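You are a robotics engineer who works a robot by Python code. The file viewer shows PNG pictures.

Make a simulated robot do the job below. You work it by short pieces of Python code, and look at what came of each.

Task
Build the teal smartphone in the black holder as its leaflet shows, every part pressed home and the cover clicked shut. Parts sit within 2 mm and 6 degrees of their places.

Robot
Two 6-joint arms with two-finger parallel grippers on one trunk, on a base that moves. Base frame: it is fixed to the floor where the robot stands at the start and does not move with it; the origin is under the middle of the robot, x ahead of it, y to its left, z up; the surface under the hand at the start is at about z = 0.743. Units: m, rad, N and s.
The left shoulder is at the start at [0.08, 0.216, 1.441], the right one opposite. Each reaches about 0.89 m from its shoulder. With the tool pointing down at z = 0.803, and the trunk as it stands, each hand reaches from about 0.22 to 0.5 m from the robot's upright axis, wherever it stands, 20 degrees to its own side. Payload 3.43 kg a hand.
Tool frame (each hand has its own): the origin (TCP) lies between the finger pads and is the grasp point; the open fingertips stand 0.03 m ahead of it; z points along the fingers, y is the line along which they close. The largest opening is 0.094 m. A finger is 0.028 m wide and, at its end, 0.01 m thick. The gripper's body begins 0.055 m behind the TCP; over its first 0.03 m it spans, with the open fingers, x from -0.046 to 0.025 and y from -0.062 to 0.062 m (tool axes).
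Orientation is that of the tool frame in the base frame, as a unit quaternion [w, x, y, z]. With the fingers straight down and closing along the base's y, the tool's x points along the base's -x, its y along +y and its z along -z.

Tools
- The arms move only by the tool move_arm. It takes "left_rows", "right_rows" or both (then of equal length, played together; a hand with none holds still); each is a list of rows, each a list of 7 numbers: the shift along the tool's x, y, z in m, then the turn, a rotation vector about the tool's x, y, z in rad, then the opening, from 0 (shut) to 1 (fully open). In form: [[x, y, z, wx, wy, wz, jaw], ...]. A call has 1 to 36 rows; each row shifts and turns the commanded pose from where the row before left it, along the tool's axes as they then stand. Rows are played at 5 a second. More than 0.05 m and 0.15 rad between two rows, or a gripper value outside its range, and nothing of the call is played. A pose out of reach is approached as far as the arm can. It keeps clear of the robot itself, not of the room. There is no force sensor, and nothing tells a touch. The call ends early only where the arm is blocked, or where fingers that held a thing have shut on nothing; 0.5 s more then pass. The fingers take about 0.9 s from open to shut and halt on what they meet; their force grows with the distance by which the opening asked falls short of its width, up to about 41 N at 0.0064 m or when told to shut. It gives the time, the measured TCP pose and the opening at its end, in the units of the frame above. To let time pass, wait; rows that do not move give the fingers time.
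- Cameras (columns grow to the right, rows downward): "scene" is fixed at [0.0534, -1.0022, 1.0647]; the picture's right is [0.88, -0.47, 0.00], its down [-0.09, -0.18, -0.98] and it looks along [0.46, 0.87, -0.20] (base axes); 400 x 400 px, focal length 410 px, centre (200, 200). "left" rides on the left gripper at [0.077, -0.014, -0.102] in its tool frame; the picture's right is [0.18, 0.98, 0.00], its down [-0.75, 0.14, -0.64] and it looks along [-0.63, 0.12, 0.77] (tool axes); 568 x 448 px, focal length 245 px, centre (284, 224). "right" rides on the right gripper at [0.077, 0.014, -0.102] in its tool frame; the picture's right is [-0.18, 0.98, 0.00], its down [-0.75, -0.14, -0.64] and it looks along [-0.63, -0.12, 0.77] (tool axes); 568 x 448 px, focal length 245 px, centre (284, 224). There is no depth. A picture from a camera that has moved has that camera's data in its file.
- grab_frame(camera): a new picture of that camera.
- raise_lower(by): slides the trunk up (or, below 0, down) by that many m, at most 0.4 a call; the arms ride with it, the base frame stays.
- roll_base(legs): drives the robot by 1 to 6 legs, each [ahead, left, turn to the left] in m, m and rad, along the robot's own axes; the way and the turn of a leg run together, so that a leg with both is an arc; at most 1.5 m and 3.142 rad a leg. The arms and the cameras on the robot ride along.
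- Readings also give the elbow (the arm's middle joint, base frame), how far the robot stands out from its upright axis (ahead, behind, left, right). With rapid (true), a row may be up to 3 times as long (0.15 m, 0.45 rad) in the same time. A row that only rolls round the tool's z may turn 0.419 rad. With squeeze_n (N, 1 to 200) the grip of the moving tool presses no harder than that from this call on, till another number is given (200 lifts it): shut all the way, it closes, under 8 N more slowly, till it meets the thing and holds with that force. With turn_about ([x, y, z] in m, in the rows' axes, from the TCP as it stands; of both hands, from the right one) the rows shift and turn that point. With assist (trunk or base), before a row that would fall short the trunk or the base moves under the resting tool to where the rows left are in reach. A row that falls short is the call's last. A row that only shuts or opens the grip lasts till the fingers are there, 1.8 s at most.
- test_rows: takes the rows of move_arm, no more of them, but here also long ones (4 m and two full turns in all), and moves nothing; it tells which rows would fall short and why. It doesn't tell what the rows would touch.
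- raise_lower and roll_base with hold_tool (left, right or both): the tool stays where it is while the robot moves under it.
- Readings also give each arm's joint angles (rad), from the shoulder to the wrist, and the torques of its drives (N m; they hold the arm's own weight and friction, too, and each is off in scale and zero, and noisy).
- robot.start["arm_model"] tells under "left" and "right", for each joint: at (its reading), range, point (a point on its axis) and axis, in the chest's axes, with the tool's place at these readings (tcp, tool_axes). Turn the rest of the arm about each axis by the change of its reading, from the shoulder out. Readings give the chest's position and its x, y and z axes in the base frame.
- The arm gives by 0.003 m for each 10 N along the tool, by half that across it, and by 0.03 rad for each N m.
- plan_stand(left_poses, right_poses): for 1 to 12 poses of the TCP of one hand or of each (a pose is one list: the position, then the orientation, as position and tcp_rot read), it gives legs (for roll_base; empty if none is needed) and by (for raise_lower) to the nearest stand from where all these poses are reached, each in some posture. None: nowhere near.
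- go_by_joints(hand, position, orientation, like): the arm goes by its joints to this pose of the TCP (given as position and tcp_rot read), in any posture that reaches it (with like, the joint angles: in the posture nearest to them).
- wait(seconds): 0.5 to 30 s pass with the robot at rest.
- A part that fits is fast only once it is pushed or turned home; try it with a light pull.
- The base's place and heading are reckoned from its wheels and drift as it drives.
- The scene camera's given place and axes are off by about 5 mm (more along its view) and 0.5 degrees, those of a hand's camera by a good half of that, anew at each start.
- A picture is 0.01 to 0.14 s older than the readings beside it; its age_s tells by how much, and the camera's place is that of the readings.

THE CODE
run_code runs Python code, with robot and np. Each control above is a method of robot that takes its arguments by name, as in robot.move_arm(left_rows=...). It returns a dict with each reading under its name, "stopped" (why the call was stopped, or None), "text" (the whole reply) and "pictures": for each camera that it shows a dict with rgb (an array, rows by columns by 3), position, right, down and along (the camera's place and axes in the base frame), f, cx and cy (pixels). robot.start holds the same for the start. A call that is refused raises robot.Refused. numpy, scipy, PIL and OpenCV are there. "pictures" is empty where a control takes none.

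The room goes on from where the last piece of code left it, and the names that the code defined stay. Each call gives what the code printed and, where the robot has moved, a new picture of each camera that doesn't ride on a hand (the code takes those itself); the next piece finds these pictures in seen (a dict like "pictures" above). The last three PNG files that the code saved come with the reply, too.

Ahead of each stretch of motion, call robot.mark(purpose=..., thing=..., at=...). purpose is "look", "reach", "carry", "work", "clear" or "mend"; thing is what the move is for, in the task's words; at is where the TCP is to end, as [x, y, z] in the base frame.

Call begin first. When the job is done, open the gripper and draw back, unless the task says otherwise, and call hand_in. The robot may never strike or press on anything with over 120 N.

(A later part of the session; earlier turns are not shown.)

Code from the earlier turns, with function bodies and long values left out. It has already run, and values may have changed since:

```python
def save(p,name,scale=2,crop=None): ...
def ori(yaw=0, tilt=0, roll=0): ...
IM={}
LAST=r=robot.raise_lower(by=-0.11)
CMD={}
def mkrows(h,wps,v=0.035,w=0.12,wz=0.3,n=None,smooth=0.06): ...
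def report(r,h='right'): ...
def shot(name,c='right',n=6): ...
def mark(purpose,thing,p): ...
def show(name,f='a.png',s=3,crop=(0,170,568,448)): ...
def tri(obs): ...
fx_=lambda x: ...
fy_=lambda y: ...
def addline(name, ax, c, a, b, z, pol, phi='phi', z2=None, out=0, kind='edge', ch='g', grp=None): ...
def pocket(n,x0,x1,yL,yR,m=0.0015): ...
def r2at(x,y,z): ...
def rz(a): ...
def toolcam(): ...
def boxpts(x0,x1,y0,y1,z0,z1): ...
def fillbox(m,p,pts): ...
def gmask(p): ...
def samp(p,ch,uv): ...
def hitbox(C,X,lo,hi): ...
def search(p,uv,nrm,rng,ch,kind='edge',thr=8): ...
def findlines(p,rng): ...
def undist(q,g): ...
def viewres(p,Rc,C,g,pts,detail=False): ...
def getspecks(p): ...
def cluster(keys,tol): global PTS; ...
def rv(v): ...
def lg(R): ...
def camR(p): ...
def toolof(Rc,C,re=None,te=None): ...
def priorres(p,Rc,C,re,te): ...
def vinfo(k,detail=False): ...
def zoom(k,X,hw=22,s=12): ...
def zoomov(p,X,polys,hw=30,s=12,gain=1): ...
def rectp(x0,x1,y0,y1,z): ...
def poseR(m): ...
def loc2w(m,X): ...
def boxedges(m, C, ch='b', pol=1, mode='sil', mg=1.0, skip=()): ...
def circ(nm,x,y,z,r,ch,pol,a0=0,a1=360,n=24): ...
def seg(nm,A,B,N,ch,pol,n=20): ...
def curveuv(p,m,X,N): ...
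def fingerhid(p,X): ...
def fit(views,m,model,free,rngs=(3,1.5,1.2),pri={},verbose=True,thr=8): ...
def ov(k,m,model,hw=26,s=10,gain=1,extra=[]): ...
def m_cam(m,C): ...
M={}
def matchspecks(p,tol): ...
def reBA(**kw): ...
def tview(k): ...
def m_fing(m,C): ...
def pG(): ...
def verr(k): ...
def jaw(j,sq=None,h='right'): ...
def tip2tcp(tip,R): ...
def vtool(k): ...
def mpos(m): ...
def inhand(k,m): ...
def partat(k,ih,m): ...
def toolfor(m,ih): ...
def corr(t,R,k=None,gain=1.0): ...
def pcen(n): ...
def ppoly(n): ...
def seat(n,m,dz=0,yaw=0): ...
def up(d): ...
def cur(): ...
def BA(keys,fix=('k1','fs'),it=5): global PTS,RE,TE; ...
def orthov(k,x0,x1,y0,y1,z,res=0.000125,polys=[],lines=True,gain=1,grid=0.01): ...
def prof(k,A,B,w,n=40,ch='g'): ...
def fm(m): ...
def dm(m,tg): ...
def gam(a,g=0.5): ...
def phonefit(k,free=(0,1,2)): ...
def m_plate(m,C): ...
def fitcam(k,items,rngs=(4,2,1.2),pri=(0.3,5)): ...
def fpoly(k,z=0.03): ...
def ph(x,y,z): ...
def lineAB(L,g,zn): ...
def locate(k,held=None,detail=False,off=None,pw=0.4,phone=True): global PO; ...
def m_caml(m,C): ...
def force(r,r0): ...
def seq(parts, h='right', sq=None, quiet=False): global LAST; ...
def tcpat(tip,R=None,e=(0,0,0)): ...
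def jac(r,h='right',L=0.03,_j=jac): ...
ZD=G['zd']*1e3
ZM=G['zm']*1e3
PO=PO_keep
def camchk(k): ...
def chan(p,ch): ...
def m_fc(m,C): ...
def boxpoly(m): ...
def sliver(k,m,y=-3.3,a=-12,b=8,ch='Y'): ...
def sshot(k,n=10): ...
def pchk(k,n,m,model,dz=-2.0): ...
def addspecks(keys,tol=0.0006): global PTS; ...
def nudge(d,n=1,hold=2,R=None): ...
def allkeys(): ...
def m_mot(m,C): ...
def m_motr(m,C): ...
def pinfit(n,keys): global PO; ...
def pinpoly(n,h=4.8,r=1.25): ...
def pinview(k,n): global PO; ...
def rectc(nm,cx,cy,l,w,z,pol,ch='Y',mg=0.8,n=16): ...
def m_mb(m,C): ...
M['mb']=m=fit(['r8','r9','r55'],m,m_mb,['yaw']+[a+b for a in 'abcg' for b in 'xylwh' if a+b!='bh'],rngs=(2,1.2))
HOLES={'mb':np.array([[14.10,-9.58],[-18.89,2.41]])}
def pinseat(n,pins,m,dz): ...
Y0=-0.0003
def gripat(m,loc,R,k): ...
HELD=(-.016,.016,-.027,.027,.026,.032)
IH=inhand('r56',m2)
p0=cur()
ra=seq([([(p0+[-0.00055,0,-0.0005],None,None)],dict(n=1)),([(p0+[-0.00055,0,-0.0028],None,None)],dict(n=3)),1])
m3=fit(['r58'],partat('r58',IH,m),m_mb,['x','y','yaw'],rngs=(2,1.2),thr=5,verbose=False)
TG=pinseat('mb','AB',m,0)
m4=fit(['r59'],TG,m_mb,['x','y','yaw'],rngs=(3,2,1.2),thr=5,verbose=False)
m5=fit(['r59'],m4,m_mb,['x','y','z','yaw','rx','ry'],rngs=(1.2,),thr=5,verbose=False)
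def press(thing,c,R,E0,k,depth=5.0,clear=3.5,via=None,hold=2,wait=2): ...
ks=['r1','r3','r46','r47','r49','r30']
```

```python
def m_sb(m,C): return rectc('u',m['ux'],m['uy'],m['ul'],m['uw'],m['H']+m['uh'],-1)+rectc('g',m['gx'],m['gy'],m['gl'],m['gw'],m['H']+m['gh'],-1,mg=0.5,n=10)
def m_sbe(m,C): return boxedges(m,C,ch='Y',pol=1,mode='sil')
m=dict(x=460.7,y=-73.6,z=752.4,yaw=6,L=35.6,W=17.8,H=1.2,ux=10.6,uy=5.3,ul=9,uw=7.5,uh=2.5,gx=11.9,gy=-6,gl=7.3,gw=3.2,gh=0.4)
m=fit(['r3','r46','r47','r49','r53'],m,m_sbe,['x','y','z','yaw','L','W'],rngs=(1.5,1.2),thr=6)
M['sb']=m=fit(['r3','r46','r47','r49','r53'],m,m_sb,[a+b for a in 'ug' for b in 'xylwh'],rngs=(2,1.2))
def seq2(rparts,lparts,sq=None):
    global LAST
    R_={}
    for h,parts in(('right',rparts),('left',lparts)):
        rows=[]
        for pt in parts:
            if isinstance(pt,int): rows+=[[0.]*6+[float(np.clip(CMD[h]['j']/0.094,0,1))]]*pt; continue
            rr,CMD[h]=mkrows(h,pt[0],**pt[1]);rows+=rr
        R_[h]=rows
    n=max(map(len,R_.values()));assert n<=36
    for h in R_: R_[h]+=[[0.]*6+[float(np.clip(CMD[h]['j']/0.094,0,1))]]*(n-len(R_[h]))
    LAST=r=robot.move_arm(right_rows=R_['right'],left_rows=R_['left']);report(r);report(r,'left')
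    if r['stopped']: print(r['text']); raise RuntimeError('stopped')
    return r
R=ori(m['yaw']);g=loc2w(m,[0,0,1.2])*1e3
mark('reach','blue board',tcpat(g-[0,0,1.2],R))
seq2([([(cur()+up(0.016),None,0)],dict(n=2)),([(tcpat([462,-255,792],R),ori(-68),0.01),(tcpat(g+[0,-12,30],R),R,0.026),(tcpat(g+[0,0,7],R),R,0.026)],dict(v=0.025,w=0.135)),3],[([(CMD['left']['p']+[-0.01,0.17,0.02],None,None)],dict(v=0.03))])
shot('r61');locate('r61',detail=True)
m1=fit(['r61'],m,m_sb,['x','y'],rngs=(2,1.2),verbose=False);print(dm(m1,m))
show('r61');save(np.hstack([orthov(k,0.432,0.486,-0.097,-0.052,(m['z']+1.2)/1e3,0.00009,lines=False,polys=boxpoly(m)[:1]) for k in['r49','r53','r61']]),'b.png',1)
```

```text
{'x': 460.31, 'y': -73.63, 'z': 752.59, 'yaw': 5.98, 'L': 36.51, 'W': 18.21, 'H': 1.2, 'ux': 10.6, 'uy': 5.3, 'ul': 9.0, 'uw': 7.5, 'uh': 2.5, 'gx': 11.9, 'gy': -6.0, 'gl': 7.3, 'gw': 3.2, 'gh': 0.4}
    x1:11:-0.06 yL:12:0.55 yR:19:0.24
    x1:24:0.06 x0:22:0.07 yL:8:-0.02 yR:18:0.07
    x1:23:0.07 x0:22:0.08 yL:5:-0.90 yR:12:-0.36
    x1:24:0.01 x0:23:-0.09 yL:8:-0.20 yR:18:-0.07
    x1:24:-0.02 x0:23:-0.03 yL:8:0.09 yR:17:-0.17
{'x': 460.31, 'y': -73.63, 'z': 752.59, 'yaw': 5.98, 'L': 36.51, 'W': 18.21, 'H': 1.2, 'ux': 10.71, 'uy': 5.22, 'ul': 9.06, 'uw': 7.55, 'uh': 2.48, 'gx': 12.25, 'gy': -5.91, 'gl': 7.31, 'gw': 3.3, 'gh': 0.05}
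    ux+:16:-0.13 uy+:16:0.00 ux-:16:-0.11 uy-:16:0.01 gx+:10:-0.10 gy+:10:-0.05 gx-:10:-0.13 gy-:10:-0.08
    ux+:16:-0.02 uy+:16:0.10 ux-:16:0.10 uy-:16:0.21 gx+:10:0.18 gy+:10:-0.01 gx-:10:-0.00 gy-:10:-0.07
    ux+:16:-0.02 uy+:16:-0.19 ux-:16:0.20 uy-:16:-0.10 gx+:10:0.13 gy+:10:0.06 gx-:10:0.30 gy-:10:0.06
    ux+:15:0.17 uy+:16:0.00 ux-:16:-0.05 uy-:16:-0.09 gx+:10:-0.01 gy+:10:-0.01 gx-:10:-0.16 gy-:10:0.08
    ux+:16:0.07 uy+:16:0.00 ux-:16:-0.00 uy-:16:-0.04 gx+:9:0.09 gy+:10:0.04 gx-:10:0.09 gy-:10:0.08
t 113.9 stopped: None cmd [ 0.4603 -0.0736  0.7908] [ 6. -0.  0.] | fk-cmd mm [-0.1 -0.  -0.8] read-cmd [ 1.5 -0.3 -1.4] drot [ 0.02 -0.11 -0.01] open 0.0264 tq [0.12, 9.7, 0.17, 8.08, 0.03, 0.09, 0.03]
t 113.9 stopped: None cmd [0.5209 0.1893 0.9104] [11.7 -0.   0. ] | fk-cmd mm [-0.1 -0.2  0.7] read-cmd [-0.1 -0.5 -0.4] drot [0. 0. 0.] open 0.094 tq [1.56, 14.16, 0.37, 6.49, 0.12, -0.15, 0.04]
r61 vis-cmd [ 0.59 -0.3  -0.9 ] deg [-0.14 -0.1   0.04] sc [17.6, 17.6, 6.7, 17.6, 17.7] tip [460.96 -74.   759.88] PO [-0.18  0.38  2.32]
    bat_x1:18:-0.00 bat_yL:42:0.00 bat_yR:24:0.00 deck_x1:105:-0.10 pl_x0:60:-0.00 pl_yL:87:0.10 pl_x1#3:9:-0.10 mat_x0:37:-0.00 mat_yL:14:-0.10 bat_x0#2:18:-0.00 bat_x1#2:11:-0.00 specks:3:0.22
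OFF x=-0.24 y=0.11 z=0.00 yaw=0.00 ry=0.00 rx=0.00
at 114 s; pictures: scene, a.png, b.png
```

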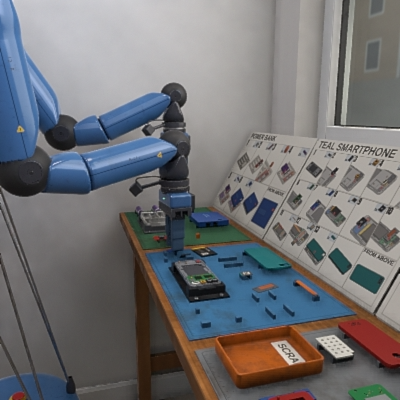

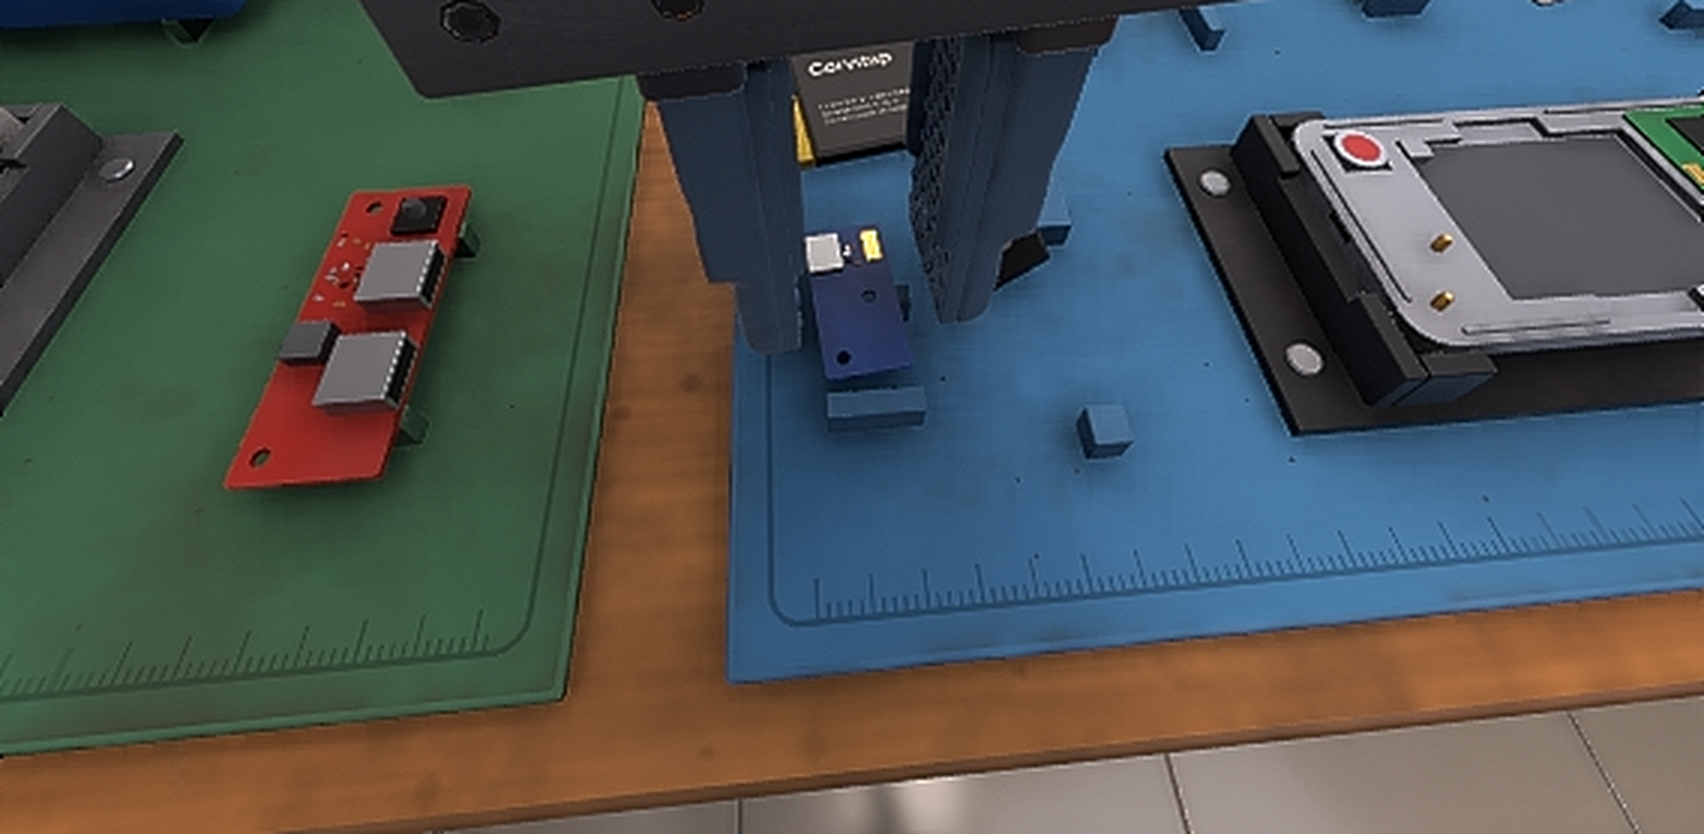

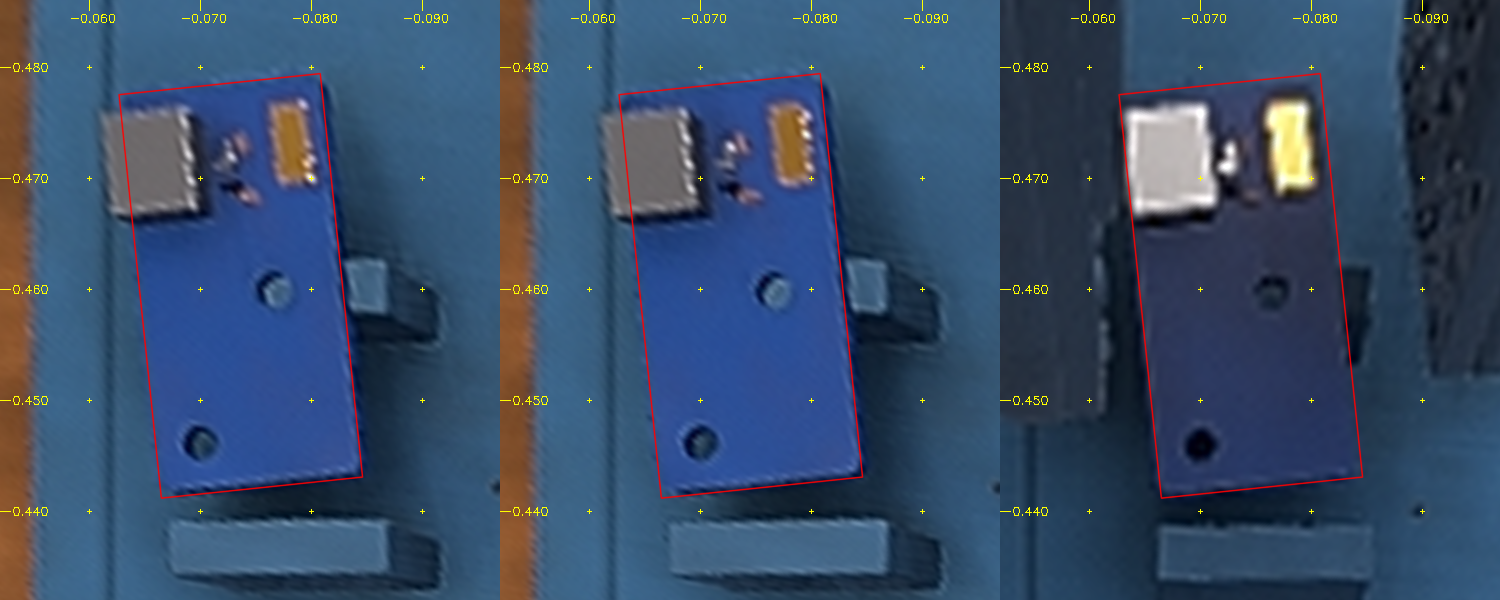

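```python
d=m['z']-752.15;m=dict(m,z=752.15,uh=m['uh']+d,gh=m['gh']+d,L=35.6,W=17.8);M['sb']=m
HOLES['sb']=np.array([[-0.66,-2.82],[-13.60,5.12]])
R=ori(m['yaw'],0,0.1)
t=gripat(m,[0,0,0.0],R,'r61')
seq([([(t+up(0.004),R,0.022)],dict(n=1)),1,([(t,R,0.022)],dict(n=2)),1])
shot('r62');locate('r62',held=(-.02,.02,-.01,.01,.024,.032));print(force(LAST,IM['r61']['read']),dm(fit(['r62'],m,m_sb,['x','y'],rngs=(2,1.2),verbose=False),m))
tt,RR=vtool('r62')
if (tt+RR@[0,0,.03])[2]<0.7526:
    jaw(0,sq=7);shot('r63');HELD=(-.02,.02,-.01,.01,.024,.032);locate('r63',held=HELD)
    def m_sbh(m,C): return m_sb(m,C)[4:]+circ('h2',*HOLES['sb'][1],1.2,1.6,'Y',1)
    m2=fit(['r63'],m,m_sbh,['x','y','yaw'],rngs=(2,1.2),thr=5);print(dm(m2,m));IH=inhand('r63',m2)
    save(gam(ov('r63',m2,m_sbh,40,12,extra=boxpoly(m2)[:1]),0.6),'a.png',1)
```

```text
t 114.9 stopped: None cmd [ 0.4596 -0.073   0.7831] [ 6.  -0.   0.1] | fk-cmd mm [ 0.7 -0.6 -0.5] read-cmd [ 1.2 -1.4 -1.5] drot [-0.1  -0.01 -0.01] open 0.0218 tq [0.05, 10.16, 0.15, 8.58, 0.0, -0.02, 0.01]
r62 vis-cmd [ 0.88 -0.64 -0.46] deg [-0.17 -0.12  0.05] sc [17.7, 17.9, 17.8, 17.8, 17.6] tip [460.58 -73.69 752.59] PO [-0.2   0.42  2.38]
[ 0.4  0.2 -1.9] OFF x=-0.15 y=0.15 z=0.00 yaw=0.00 ry=0.00 rx=0.00
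t 115.9 stopped: None cmd [ 0.4596 -0.073   0.7831] [ 6.  -0.   0.1] | fk-cmd mm [ 0.5 -0.7 -0.1] read-cmd [ 0.8 -1.2 -1.5] drot [-0.21 -0.03 -0.01] open 0.0174 tq [0.03, 9.36, 0.19, 8.26, 0.04, 0.14, 0.01]
r63 vis-cmd [ 0.46 -0.48 -0.67] deg [-0.28 -0.1   0.02] sc [17.2, 17.1, 17.2, 17.2, 17.3] tip [460.16 -73.58 752.39] PO [-0.25  0.45  1.74]
{'x': 460.17, 'y': -73.84, 'z': 752.15, 'yaw': 5.16, 'L': 35.6, 'W': 17.8, 'H': 1.2, 'ux': 10.71, 'uy': 5.22, 'ul': 9.06, 'uw': 7.55, 'uh': 2.92, 'gx': 12.25, 'gy': -5.91, 'gl': 7.31, 'gw': 3.3, 'gh': 0.49}
    gx+:10:-0.11 gy+:10:0.20 gx-:10:0.31 h2:24:-0.50
OFF x=-0.14 y=-0.21 z=0.00 yaw=-0.82 ry=0.00 rx=0.00
inhand mm [ 0.01 -0.25 30.24] ypr [-0.84  0.08  0.19]
at 116 s; pictures: scene, a.png
```

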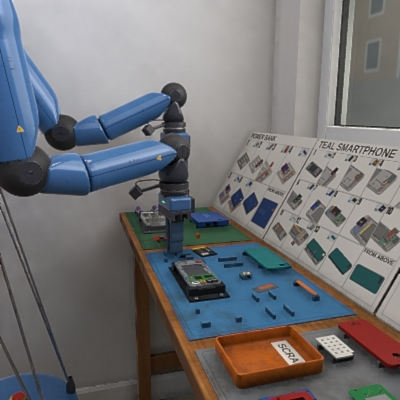

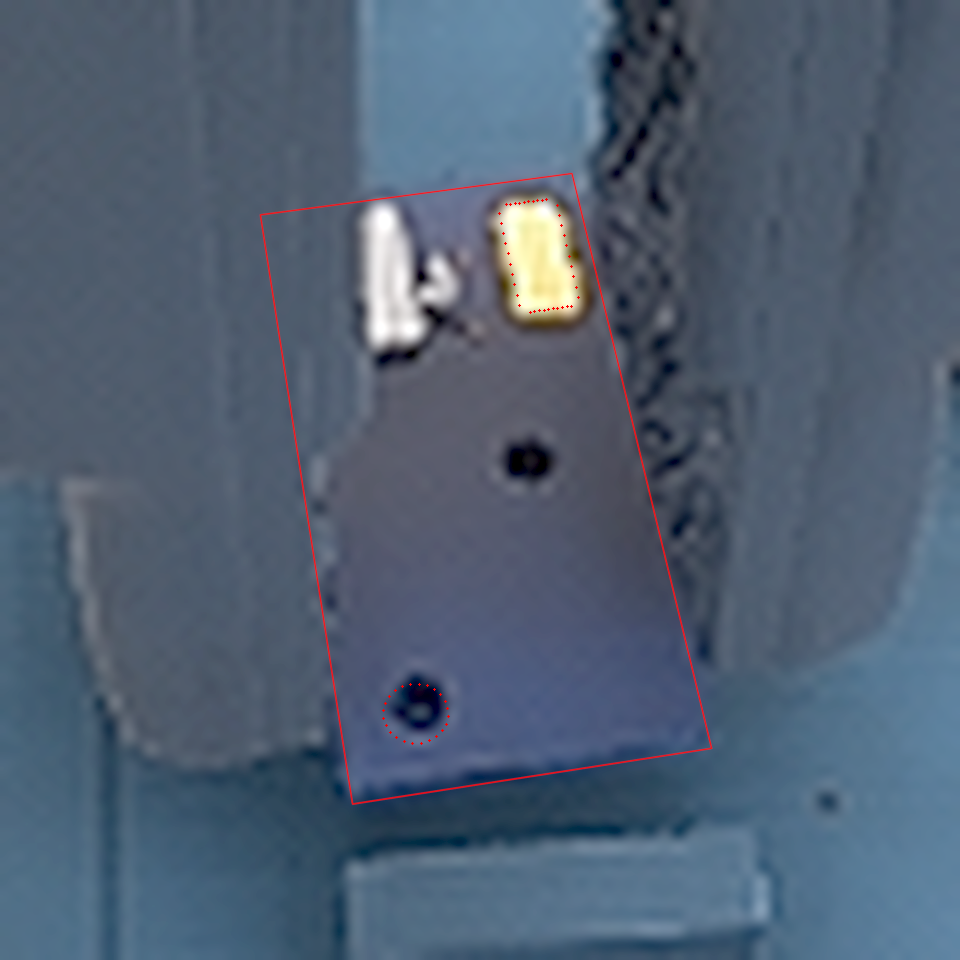

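```python
def m_sbh(m,C): return m_sb(m,C)[4:]+circ('h1',*HOLES['sb'][0],1.2,m.get('hr',1.4),'Y',1)+circ('h2',*HOLES['sb'][1],1.2,m.get('hr',1.4),'Y',1)
m['hr']=1.4;m['ry']=0;m['rx']=0
print(dm(fit(['r62'],m,m_sbh,['x','y','yaw','ry','hr'],rngs=(1.5,1.2),thr=5),m))
m2=fit(['r63'],m,m_sbh,['x','y','yaw','ry','hr'],rngs=(1.5,1.2),thr=5);print(dm(m2,m));IH=inhand('r63',dict(m2,ry=0))
TG=pinseat('sb','CD',m,0);print(fm(TG));t,R=toolfor(dict(TG,z=TG['z']+6.8),IH);t=t-[0.0005,-0.0001,-0.0009]
mark('carry','blue board',t-up(0.005))
seq([([(cur()+up(0.010),None,None),(cur()+[0,-0.015,0.028],None,None),(t+up(0.010),R,None)],dict(v=0.02)),([(t,R,None)],dict(n=3)),3])
shot('r64');locate('r64',held=HELD,detail=True);TG=pinseat('sb','CD',m,0);m3=fit(['r64'],partat('r64',IH,m2),m_sbh,['x','y','yaw','ry'],rngs=(2,1.2),thr=5);inhand('r64',m3);print(dm(m3,TG))
save(gam(ov('r64',m3,m_sbh,44,11,extra=boxpoly(m3)[:1]+pinpoly('C')+pinpoly('D')),0.6),'a.png',1)
```

```text
{'x': 460.32, 'y': -73.6, 'z': 752.15, 'yaw': 6.25, 'L': 35.6, 'W': 17.8, 'H': 1.2, 'ux': 10.71, 'uy': 5.22, 'ul': 9.06, 'uw': 7.55, 'uh': 2.92, 'gx': 12.25, 'gy': -5.91, 'gl': 7.31, 'gw': 3.3, 'gh': 0.49, 'hr': 1.43, 'ry': 0.06, 'rx': 0.0}
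    gx+:10:0.10 gy+:10:0.14 gx-:10:0.15 gy-:10:0.06 h1:24:0.04 h2:24:-0.02
OFF x=0.00 y=0.03 z=0.00 yaw=0.27 ry=0.06 rx=0.00
{'x': 460.36, 'y': -73.94, 'z': 752.15, 'yaw': 5.62, 'L': 35.6, 'W': 17.8, 'H': 1.2, 'ux': 10.71, 'uy': 5.22, 'ul': 9.06, 'uw': 7.55, 'uh': 2.92, 'gx': 12.25, 'gy': -5.91, 'gl': 7.31, 'gw': 3.3, 'gh': 0.49, 'hr': 1.38, 'ry': 2.21, 'rx': 0.0}
    gx+:10:0.08 gy+:10:0.09 gx-:10:0.43 h1:24:-0.07 h2:24:0.05
OFF x=0.05 y=-0.31 z=0.00 yaw=-0.37 ry=2.21 rx=0.00
inhand mm [-0.17 -0.37 30.24] ypr [-0.39  0.08  0.19]
x=456.89 y=-193.28 z=764.43 yaw=0.37 ry=0.00 rx=0.00
t 118.8 stopped: None cmd [ 0.4562 -0.1927  0.8024] [ 0.8  0.1 -0.2] | fk-cmd mm [1.  0.2 0. ] read-cmd [ 1.3 -0.4 -0.4] drot [ 0.2  -0.04 -0.19] open 0.0174 tq [0.05, 7.95, 0.1, 8.6, 0.01, -0.07, 0.0]
r64 vis-cmd [ 0.67  0.07 -0.29] deg [ 0.14 -0.13 -0.16] sc [17.4, 17.6, 17.7, 17.6, 17.5] tip [ 456.95 -192.67  772.07] PO [-0.24  0.3   1.55]
    bat_x0:18:0.10 bat_yR:49:0.00 deck_x1:41:-0.10 deck_yR:49:0.00 pl_x0:120:-0.00 pl_yL:32:-0.00 pl_yR:5:0.10 mat_x0:72:-0.00 mat_yR:33:0.00 mat_yL:51:-0.00 specks:4:0.10
{'x': 457.15, 'y': -193.05, 'z': 771.84, 'yaw': 0.34, 'L': 35.6, 'W': 17.8, 'H': 1.2, 'ux': 10.71, 'uy': 5.22, 'ul': 9.06, 'uw': 7.55, 'uh': 2.92, 'gx': 12.25, 'gy': -5.91, 'gl': 7.31, 'gw': 3.3, 'gh': 0.49, 'hr': 1.38, 'ry': 2.27, 'rx': 0.14}
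    gx+:10:0.05 gy+:10:0.11 gx-:10:0.40 h1:24:-0.00 h2:24:-0.02
inhand mm [-0.2  -0.38 30.24] ypr [-0.24  2.47  0.19]
OFF x=0.24 y=0.38 z=7.41 yaw=-0.01 ry=2.27 rx=0.14
at 119 s; pictures: scene, a.png
```

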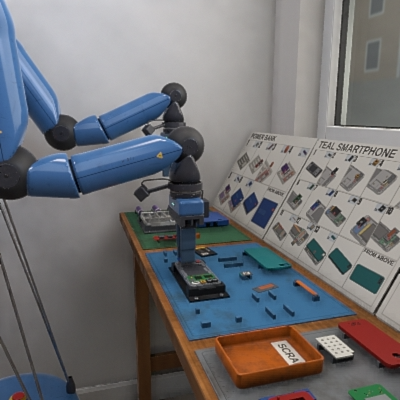

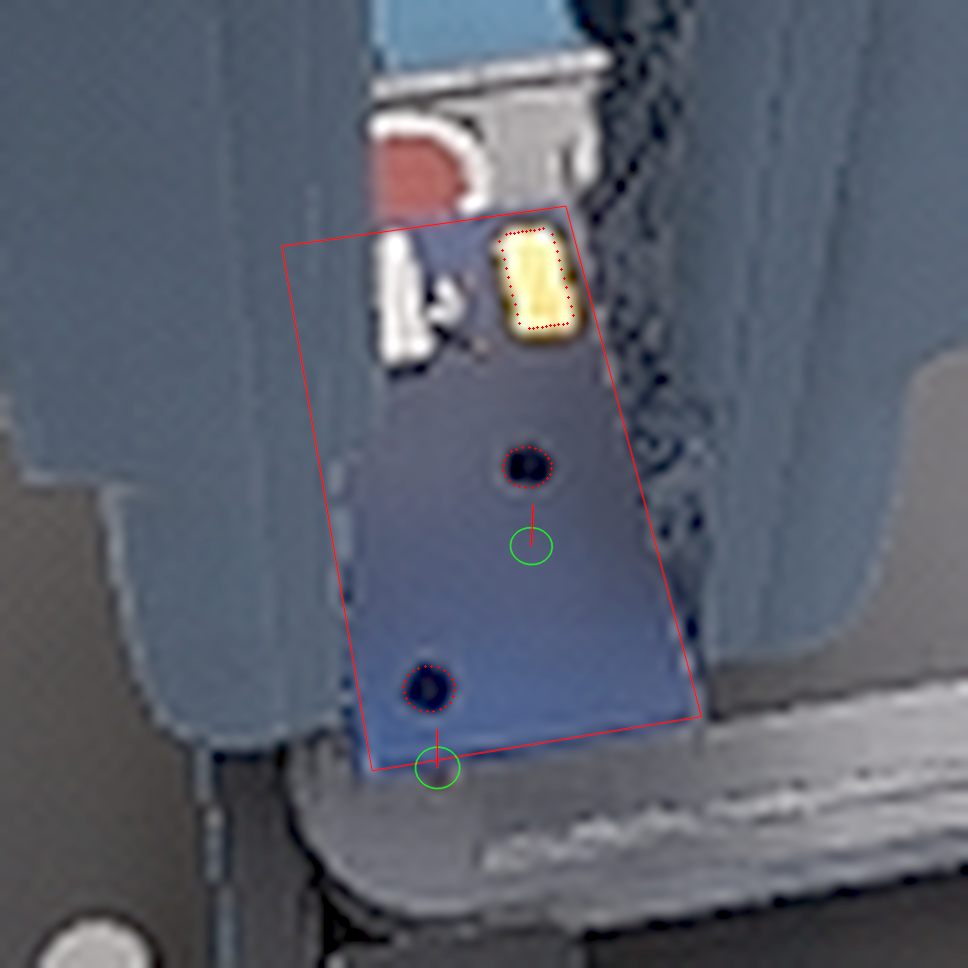

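```python
IH=inhand('r64',m3)
p0=cur();ra=seq([([(p0+[-0.0002,-0.0003,-0.002],None,None)],dict(n=1)),([(p0+[-0.0002,-0.0003,-0.0053],None,None)],dict(n=3)),1]);print(force(ra,IM['r64']['read']))
shot('r65');locate('r65',held=HELD);TG=pinseat('sb','CD',m,0);m3=partat('r65',IH,m2);print(dm(m3,TG))
save(gam(ov('r65',m3,m_sb,44,11,extra=boxpoly(m3)[:1]),0.6),'a.png',1)
```

```text
inhand mm [-0.2  -0.38 30.24] ypr [-0.24  2.47  0.19]
t 119.9 stopped: None cmd [ 0.456  -0.193   0.7971] [ 0.8  0.1 -0.2] | fk-cmd mm [ 0.8 -0.2 -0.4] read-cmd [ 1.6 -0.5 -0.5] drot [ 0.19  0.08 -0.19] open 0.0174 tq [0.03, 7.86, 0.15, 8.24, 0.01, 0.05, 0.0]
[-0.5 -0.   1.4]
r65 vis-cmd [ 1.07 -0.36 -0.25] deg [ 0.15 -0.14 -0.17] sc [17.4, 17.4, 17.4, 17.4, 17.4] tip [ 457.16 -193.39  766.82] PO [-0.23  0.29  1.72]
OFF x=0.46 y=-0.33 z=2.15 yaw=-0.03 ry=2.25 rx=0.15
at 120 s; pictures: scene, a.png
```

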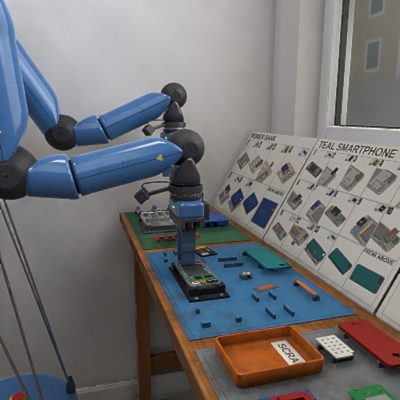

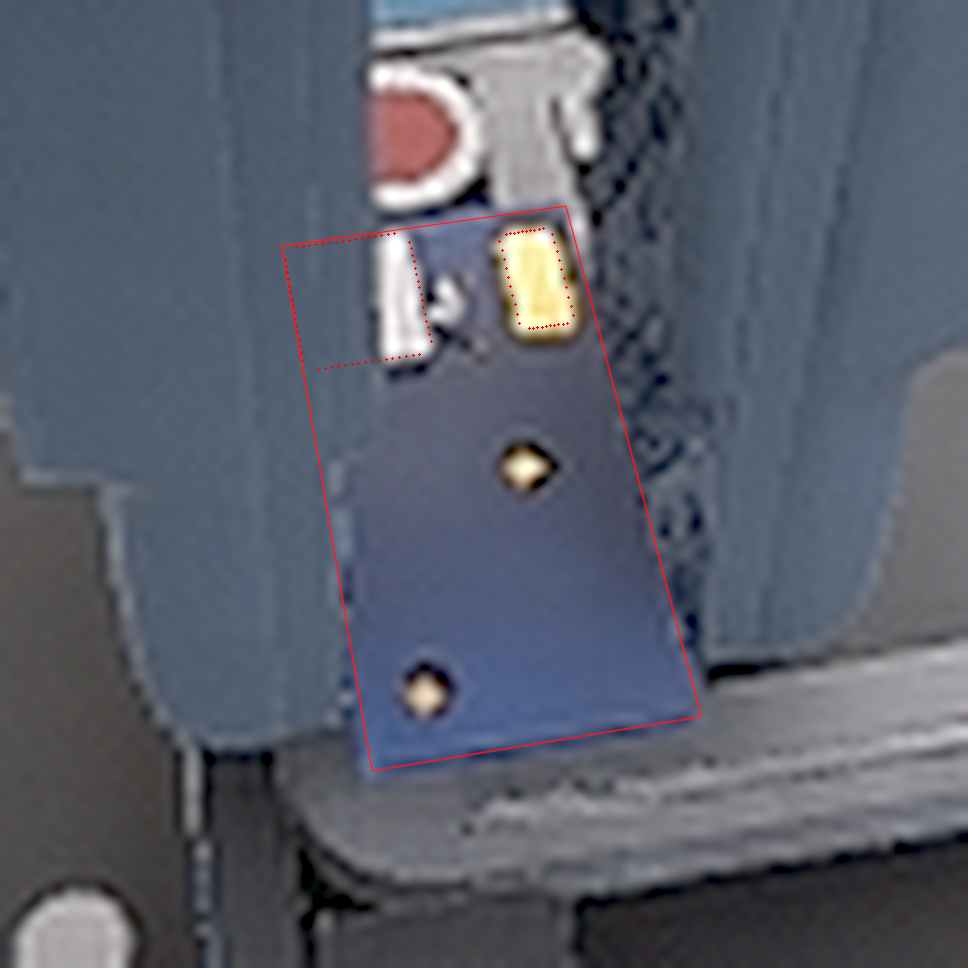

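```python
seq([([(cur()+[-0.0002,0.0001,0],None,0.026)],dict(n=1)),3],sq=20)
shot('r66');locate('r66',held=HELD);TG=pinseat('sb','CD',m,0)
m4=fit(['r66'],TG,m_sb,['x','y'],rngs=(3,2,1.2),thr=5);print(dm(m4,TG));M['sb_placed']=m4
save(gam(ov('r66',m4,m_sb,44,10,extra=boxpoly(m4)[:1]),0.7),'a.png',1)
assert abs(m4['x']-TG['x'])<0.7
press('blue board',[475.5,-191,ZD+4.1],CMD['right']['R'],np.array([0.0008,-0.0002,-0.0004]),'r67',depth=4.5,via=np.array([461,-193,ZD+8]))
save(np.hstack([orthov(k,0.455,0.565,-0.135,-0.05,0.7475,0.00016,lines=False) for k in['r3','r53','r67']]),'b.png',1)
```

```text
t 121.1 stopped: None cmd [ 0.4558 -0.1929  0.7971] [ 0.8  0.1 -0.2] | fk-cmd mm [ 1.7 -0.3 -0.4] read-cmd [ 2.  -0.7 -0.8] drot [ 0.19  0.08 -0.19] open 0.0255 tq [0.09, 8.42, 0.19, 8.31, -0.01, -0.02, 0.01]
r66 vis-cmd [ 1.44 -0.53 -0.55] deg [ 0.17 -0.17 -0.18] sc [16.5, 16.7, 16.7, 16.7, 16.7] tip [ 457.34 -193.45  766.52] PO [-0.25  0.26  2.27]
{'x': 456.87, 'y': -193.66, 'z': 764.43, 'yaw': 0.4, 'L': 35.6, 'W': 17.8, 'H': 1.2, 'ux': 10.71, 'uy': 5.22, 'ul': 9.06, 'uw': 7.55, 'uh': 2.92, 'gx': 12.25, 'gy': -5.91, 'gl': 7.31, 'gw': 3.3, 'gh': 0.49, 'hr': 1.4, 'ry': 0.0, 'rx': 0.0}
    ux+:16:0.10 uy+:16:-0.10 ux-:16:0.10 uy-:16:-0.15 gx+:10:0.10 gy+:10:0.05 gx-:10:0.20 gy-:10:0.10
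OFF x=0.01 y=-0.18 z=0.00 yaw=0.00 ry=0.00 rx=0.00
t 123.2 stopped: None cmd [ 0.4747 -0.1907  0.7944] [ 0.8  0.1 -0.2] | fk-cmd mm [ 0.9 -0.6  3. ] read-cmd [1.9 1.2 3.2] drot [ 0.19  0.08 -0.19] open 0.0 tq [0.53, 6.34, 0.01, 4.79, -0.35, 0.13, -0.01]
force [-0.9  1.4 10.1]
r67 vis-cmd [0.76 0.05 3.81] deg [ 0.22 -0.   -0.23] sc [6.8, 22.0, 22.0, 21.9, 22.0] tip [ 475.46 -190.64  768.24] PO [-0.12 -0.04  1.52]
    bat_x0:18:0.10 bat_x1:18:-0.00 bat_yL:17:0.10 bat_yR:49:0.00 deck_x1:74:-0.05 deck_yR:48:0.00 pl_x0:120:-0.00 pl_yL:86:-0.00 pl_yR:3:0.00 mat_x0:57:-0.10 mat_yR:28:-0.10 mat_yL:53:-0.00 bat_x0#2:18:0.05 specks:5:0.15
at 123 s; pictures: scene, a.png, b.png
```

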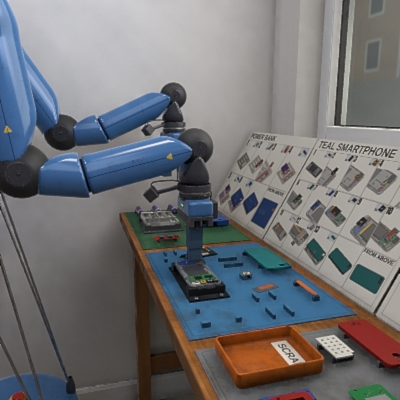

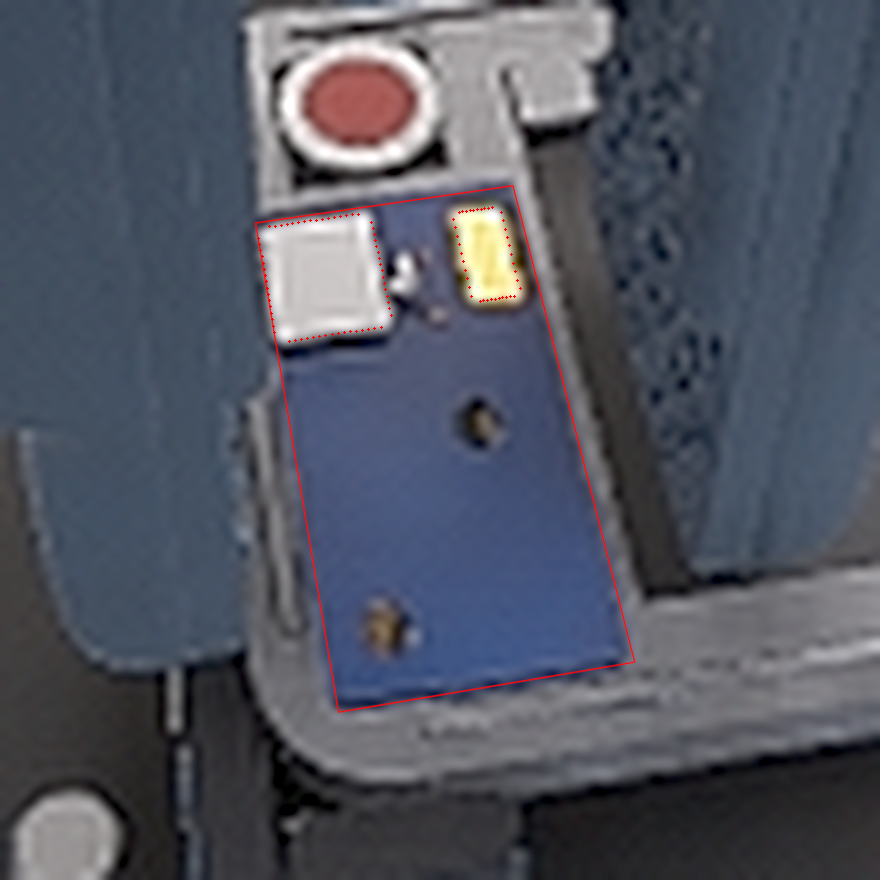

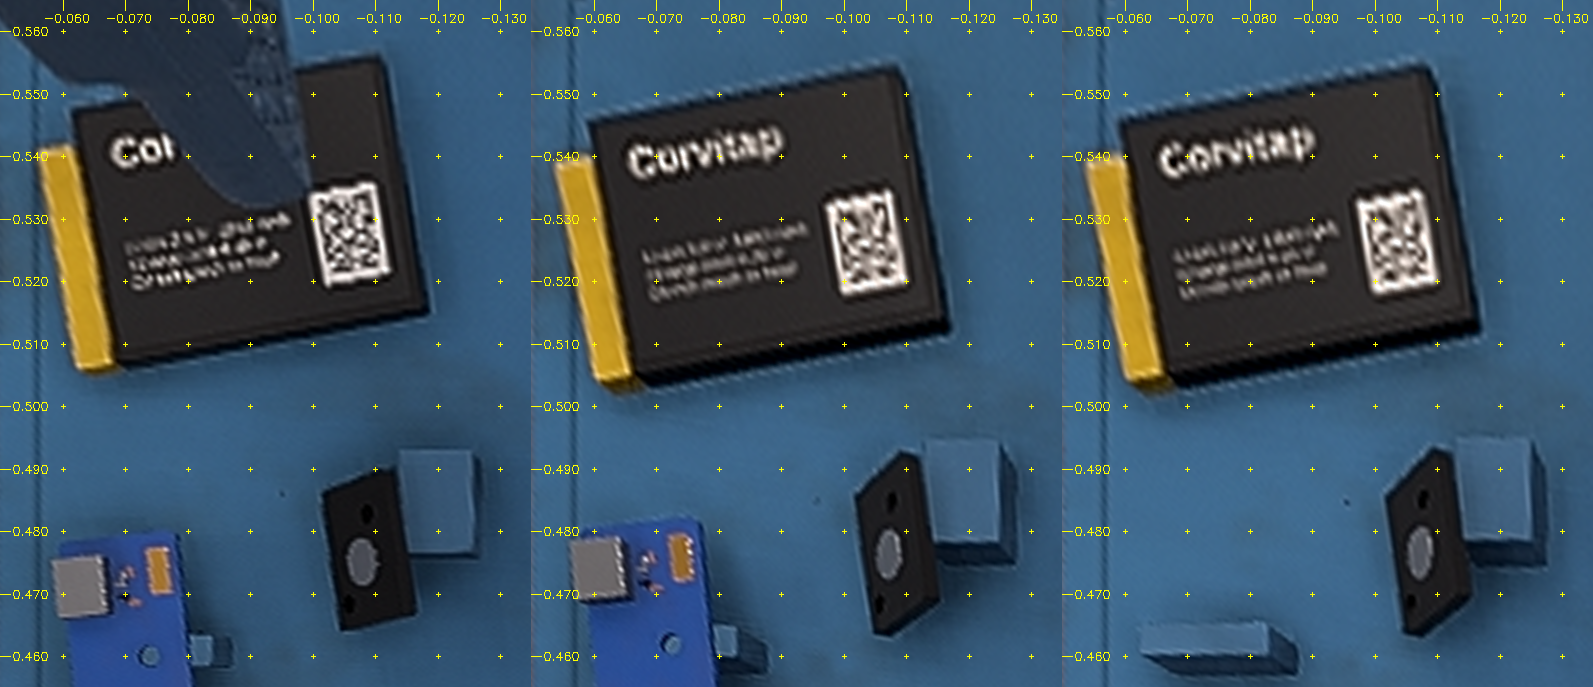

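```python
def m_bat(m,C): return boxedges(m,C,ch='Y',pol=1,mode='sil',skip=('yL',),mg=2)+seg('ye',[-18,m['W']/2,m['H']],[13,m['W']/2,m['H']],[0,1,0],'Y',1)+seg('yo',[-18,m['W']/2+m['tw'],m['H']],[13,m['W']/2+m['tw'],m['H']],[0,1,0],'Y',-1)
m=fit(['r53','r67','r46'],dict(x=530.2,y=-87.7,z=ZM,yaw=10,L=41,W=50.5,H=3.9,tw=5),m_bat,['x','y','yaw','L','W','H','tw'],rngs=(2,1.2))
R=ori(-90+m['yaw']);g=loc2w(m,[0,2.5,m['H']])*1e3
mark('reach','battery',tcpat(g-[0,0,1.6],R))
seq([([(cur()+up(0.014),None,0)],dict(n=2)),([(tcpat([485,-170,788],R),ori(-18),0.015),(tcpat(g+[-3,-6,26],R),R,0.05),(tcpat(g+[0,0,7],R),R,0.049)],dict(v=0.025,w=0.135)),3])
shot('r68');locate('r68',detail=True)
M['bat']=m=fit(['r53','r67','r46','r68'],m,m_bat,['x','y','yaw','L','W','H','tw'],rngs=(2,1.2))
show('r68');save(ov('r68',m,m_bat,56,8),'b.png',1)
```

```text
{'x': 530.53, 'y': -86.86, 'z': 743.6, 'yaw': 10.36, 'L': 42.15, 'W': 51.38, 'H': 2.97, 'tw': 6.01}
    x1:21:0.01 x0:24:0.12 yR:24:0.03 ye:20:0.07 yo:20:-0.01
    x0:24:-0.05 yR:19:-0.01 ye:20:-0.02 yo:20:0.06
    x0:24:-0.03 yR:8:-0.12 ye:11:0.03 yo:12:0.04
t 126.9 stopped: None cmd [ 0.5301 -0.0844  0.7836] [-79.6  -0.    0. ] | fk-cmd mm [ 0.6 -0.8  0.1] read-cmd [ 1.1 -0.7 -0.2] drot [ 0.    0.   -0.12] open 0.0502 tq [0.2, 13.15, 0.08, 8.72, 0.05, 0.03, -0.01]
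r68 vis-cmd [ 0.75 -0.87  0.11] deg [-0.09 -0.04 -0.13] sc [5.5, 5.5, 2.4, 5.5, 5.5] tip [530.84 -85.32 753.69] PO [-0.12 -0.04  1.52]
    mat_x1:19:-0.00 mat_x0:27:-0.00 mat_yL:109:-0.00 specks:1:0.05
{'x': 529.86, 'y': -87.37, 'z': 743.6, 'yaw': 10.4, 'L': 40.86, 'W': 50.54, 'H': 4.36, 'tw': 5.88}
    x1:21:-0.03 x0:24:0.00 yR:24:0.08 ye:20:-0.01 yo:20:0.03
    x0:24:-0.08 yR:20:0.07 ye:20:0.00 yo:20:0.12
    x0:24:-0.16 yR:8:-0.09 ye:11:-0.13 yo:11:-0.00
    x1:24:0.11 x0:24:0.61 yR:24:-0.15 ye:20:0.06 yo:12:-0.22
at 127 s; pictures: scene, a.png, b.png
```

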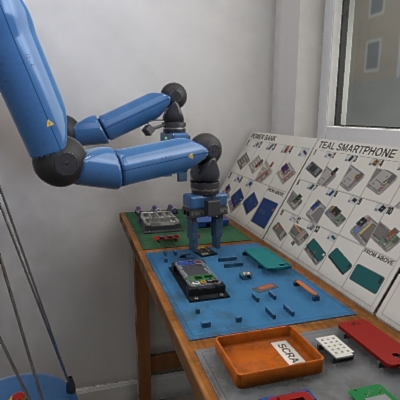

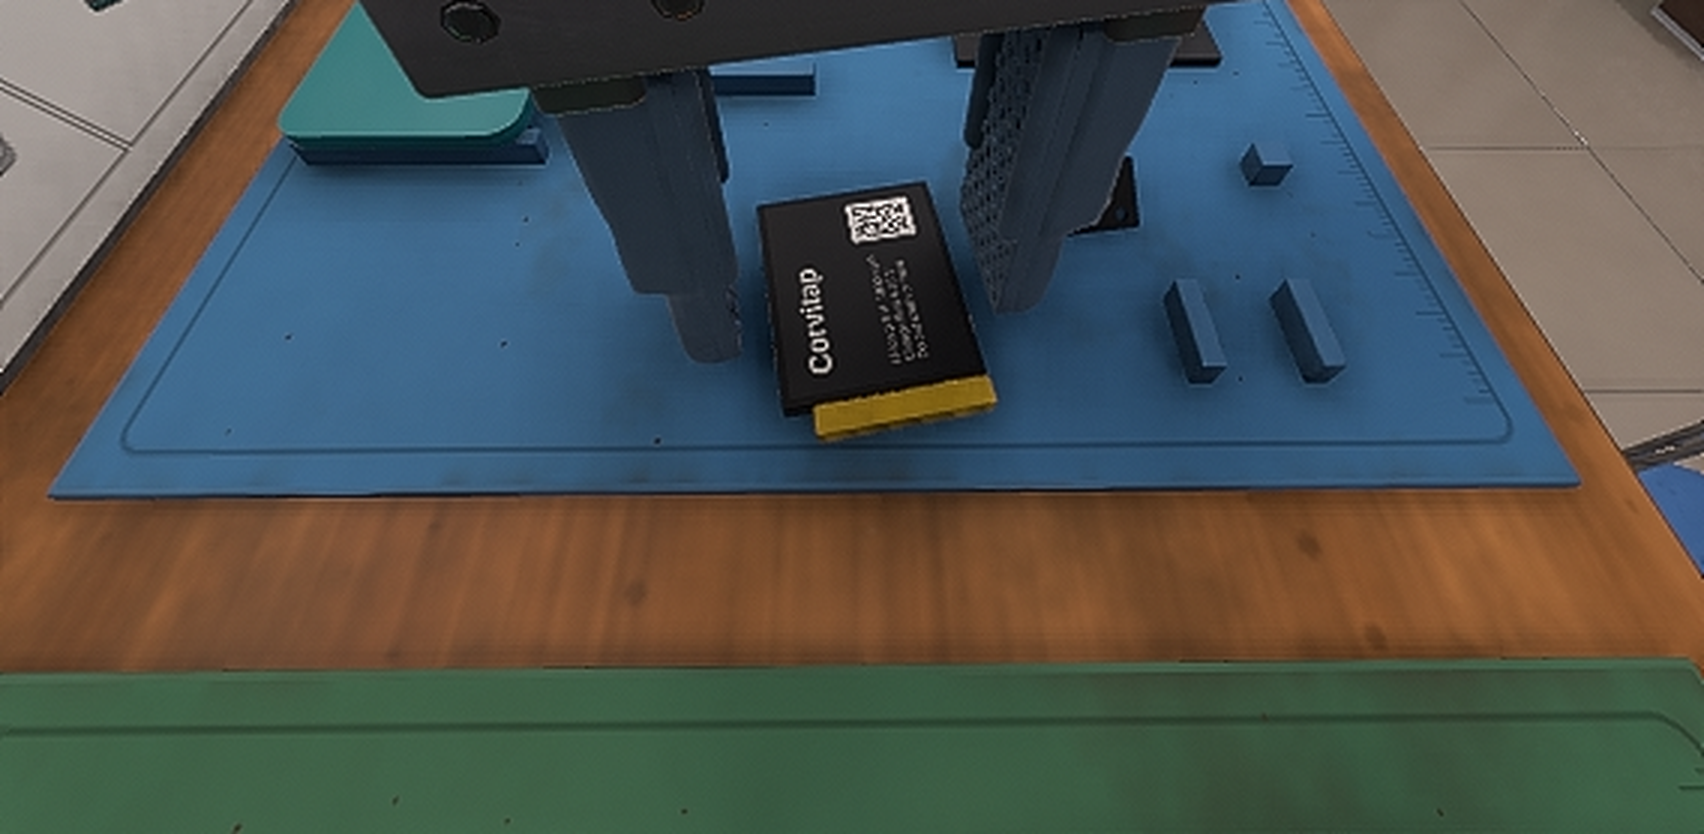

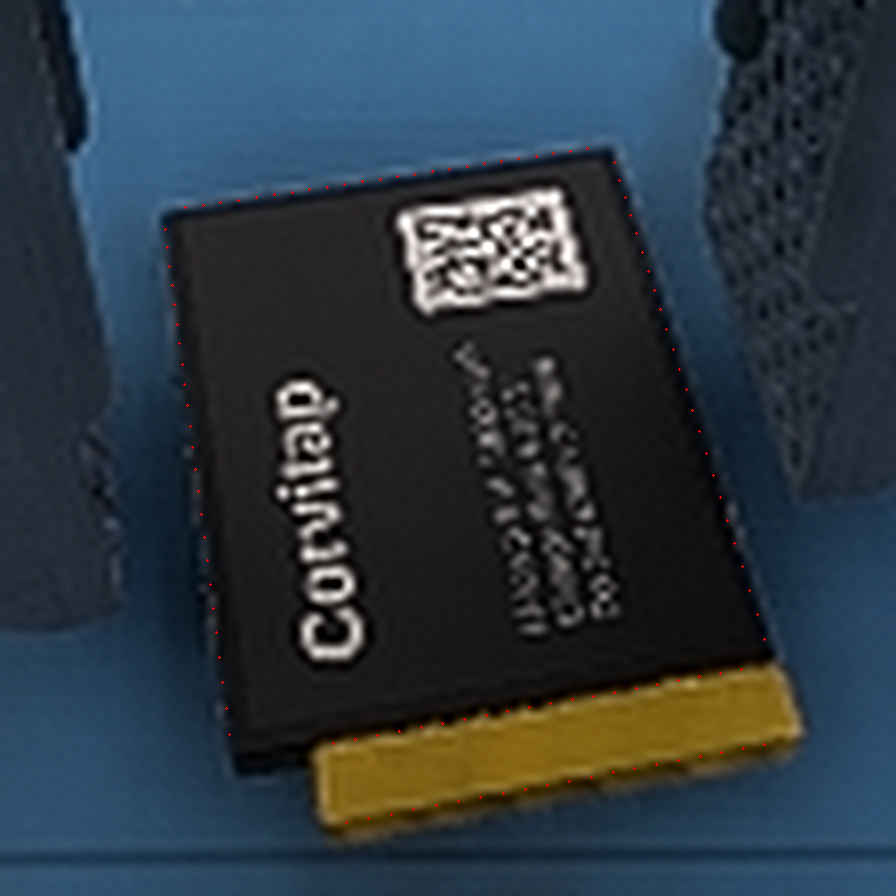

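```python
addspecks(allkeys());locate('r68',detail=True)
m=fit(['r68'],dict(m,H=4.2),m_bat,['x','y','yaw','L','W','tw'],rngs=(1.2,1.2));M['bat']=m
R=ori(-90+m['yaw']+0.1)
seq([([(gripat(m,[0,2.9,2.5],R,'r68'),R,0.046)],dict(n=3)),1])
jaw(0,sq=12);shot('r69');HELD=(-.03,.03,-.022,.022,.027,.034);locate('r69',held=HELD)
m2=fit(['r69'],m,m_bat,['y','yaw'],rngs=(2,1.2),thr=5);print(dm(m2,m));IH=inhand('r69',m2);IH[0][1]=Y0
def batseat(dz):
    TG=seat('bat',m,dz,yaw=np.degrees(PO[2]));c=loc2w(TG,[0,-m['tw']/2,0])*1e3;return dict(TG,x=c[0],y=c[1])
t,R=toolfor(batseat(1.6),IH);t=t-[0.0008,-0.0001,-0.0005]
mark('carry','battery',t-up(0.002))
seq([([(cur()+up(0.012),None,None),(cur()+[-0.006,-0.012,0.036],None,None),(t+up(0.014),R,None)],dict(v=0.022)),([(t,R,None)],dict(n=4)),3])
shot('r70');locate('r70',held=HELD,off={'bat'},detail=True);TG=batseat(0);m3=fit(['r70'],partat('r70',IH,m),m_bat,['y','yaw'],rngs=(1.5,1.2),thr=5);inhand('r70',m3);print(dm(m3,TG))
save(gam(ov('r70',m3,m_bat,66,8,extra=[(ppoly('bat'),(0,255,0))]),0.7),'a.png',1)
```

```text
specks 38
r68 vis-cmd [ 0.78 -0.86  0.09] deg [-0.11 -0.03 -0.13] sc [7.4, 7.3, 7.4, 7.4, 7.4] tip [530.87 -85.33 753.67] PO [-0.12 -0.04  1.52]
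    mat_x1:19:0.00 mat_x0:26:0.05 mat_yL:109:-0.00 specks:3:0.05
{'x': 529.69, 'y': -87.42, 'z': 743.6, 'yaw': 10.41, 'L': 41.36, 'W': 50.57, 'H': 4.2, 'tw': 5.62}
    x1:24:-0.03 x0:24:0.00 yR:24:-0.00 ye:20:-0.02 yo:20:-0.01
t 127.8 stopped: None cmd [ 0.5287 -0.0836  0.776 ] [-79.5  -0.    0. ] | fk-cmd mm [ 1.1 -0.6  0.1] read-cmd [ 1.2 -0.3 -0.8] drot [ 0.    0.   -0.27] open 0.0461 tq [0.05, 12.83, 0.03, 8.61, 0.03, 0.06, 0.01]
t 128.8 stopped: None cmd [ 0.5287 -0.0836  0.776 ] [-79.5  -0.    0. ] | fk-cmd mm [ 0.8 -1.1  0.1] read-cmd [ 0.8 -0.2 -0.4] drot [-0.1   0.06  0.06] open 0.0412 tq [0.21, 13.24, 0.16, 8.06, 0.05, -0.03, 0.02]
r69 vis-cmd [ 0.96 -1.2   0.47] deg [-0.07 -0.03  0.11] sc [7.0, 7.0, 7.1, 7.1, 7.1] tip [529.64 -84.82 746.48] PO [-0.12 -0.04  1.52]
{'x': 529.69, 'y': -87.36, 'z': 743.6, 'yaw': 10.26, 'L': 41.36, 'W': 50.57, 'H': 4.2, 'tw': 5.62}
    x1:5:-0.30 x0:7:-0.50 yR:24:-0.01 ye:20:-0.04 yo:20:0.01
OFF x=0.00 y=0.06 z=0.00 yaw=-0.14 ry=0.00 rx=0.00
inhand mm [-2.5  -0.42 32.88] ypr [89.65  0.02  0.07]
t 132.3 stopped: None cmd [ 0.4642 -0.2331  0.7994] [-89.2   0.1   0. ] | fk-cmd mm [ 0.2 -0.9 -0.5] read-cmd [ 0.2 -0.9 -0.8] drot [-0.23 -0.18 -0.13] open 0.0412 tq [0.17, 8.62, 0.07, 8.68, 0.02, 0.02, 0.01]
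r70 vis-cmd [ 0.81 -0.94 -0.32] deg [-0.17 -0.03  0.03] sc [22.0, 22.2, 22.2, 22.2, 22.1] tip [ 465.01 -234.14  769.09] PO [-0.05 -0.04  1.34]
    deck_x0:31:-0.00 deck_x1:25:-0.00 pl_x0:9:-0.20 pl_yL:86:-0.00 pl_x1#3:9:-0.10 mat_x1:19:0.00 mat_x0:18:-0.00 specks:15:0.13
{'x': 464.75, 'y': -236.62, 'z': 766.22, 'yaw': 0.48, 'L': 41.36, 'W': 50.57, 'H': 4.2, 'tw': 5.62, 'ry': -0.03, 'rx': -0.17}
    x1:5:-0.13 x0:8:-0.40 yR:24:0.05 ye:20:-0.09 yo:20:0.10
inhand mm [-2.46 -0.3  32.88] ypr [89.66  0.02  0.07]
OFF x=-0.04 y=-0.89 z=1.79 yaw=0.05 ry=-0.03 rx=-0.17
at 132 s; pictures: scene, a.png
```

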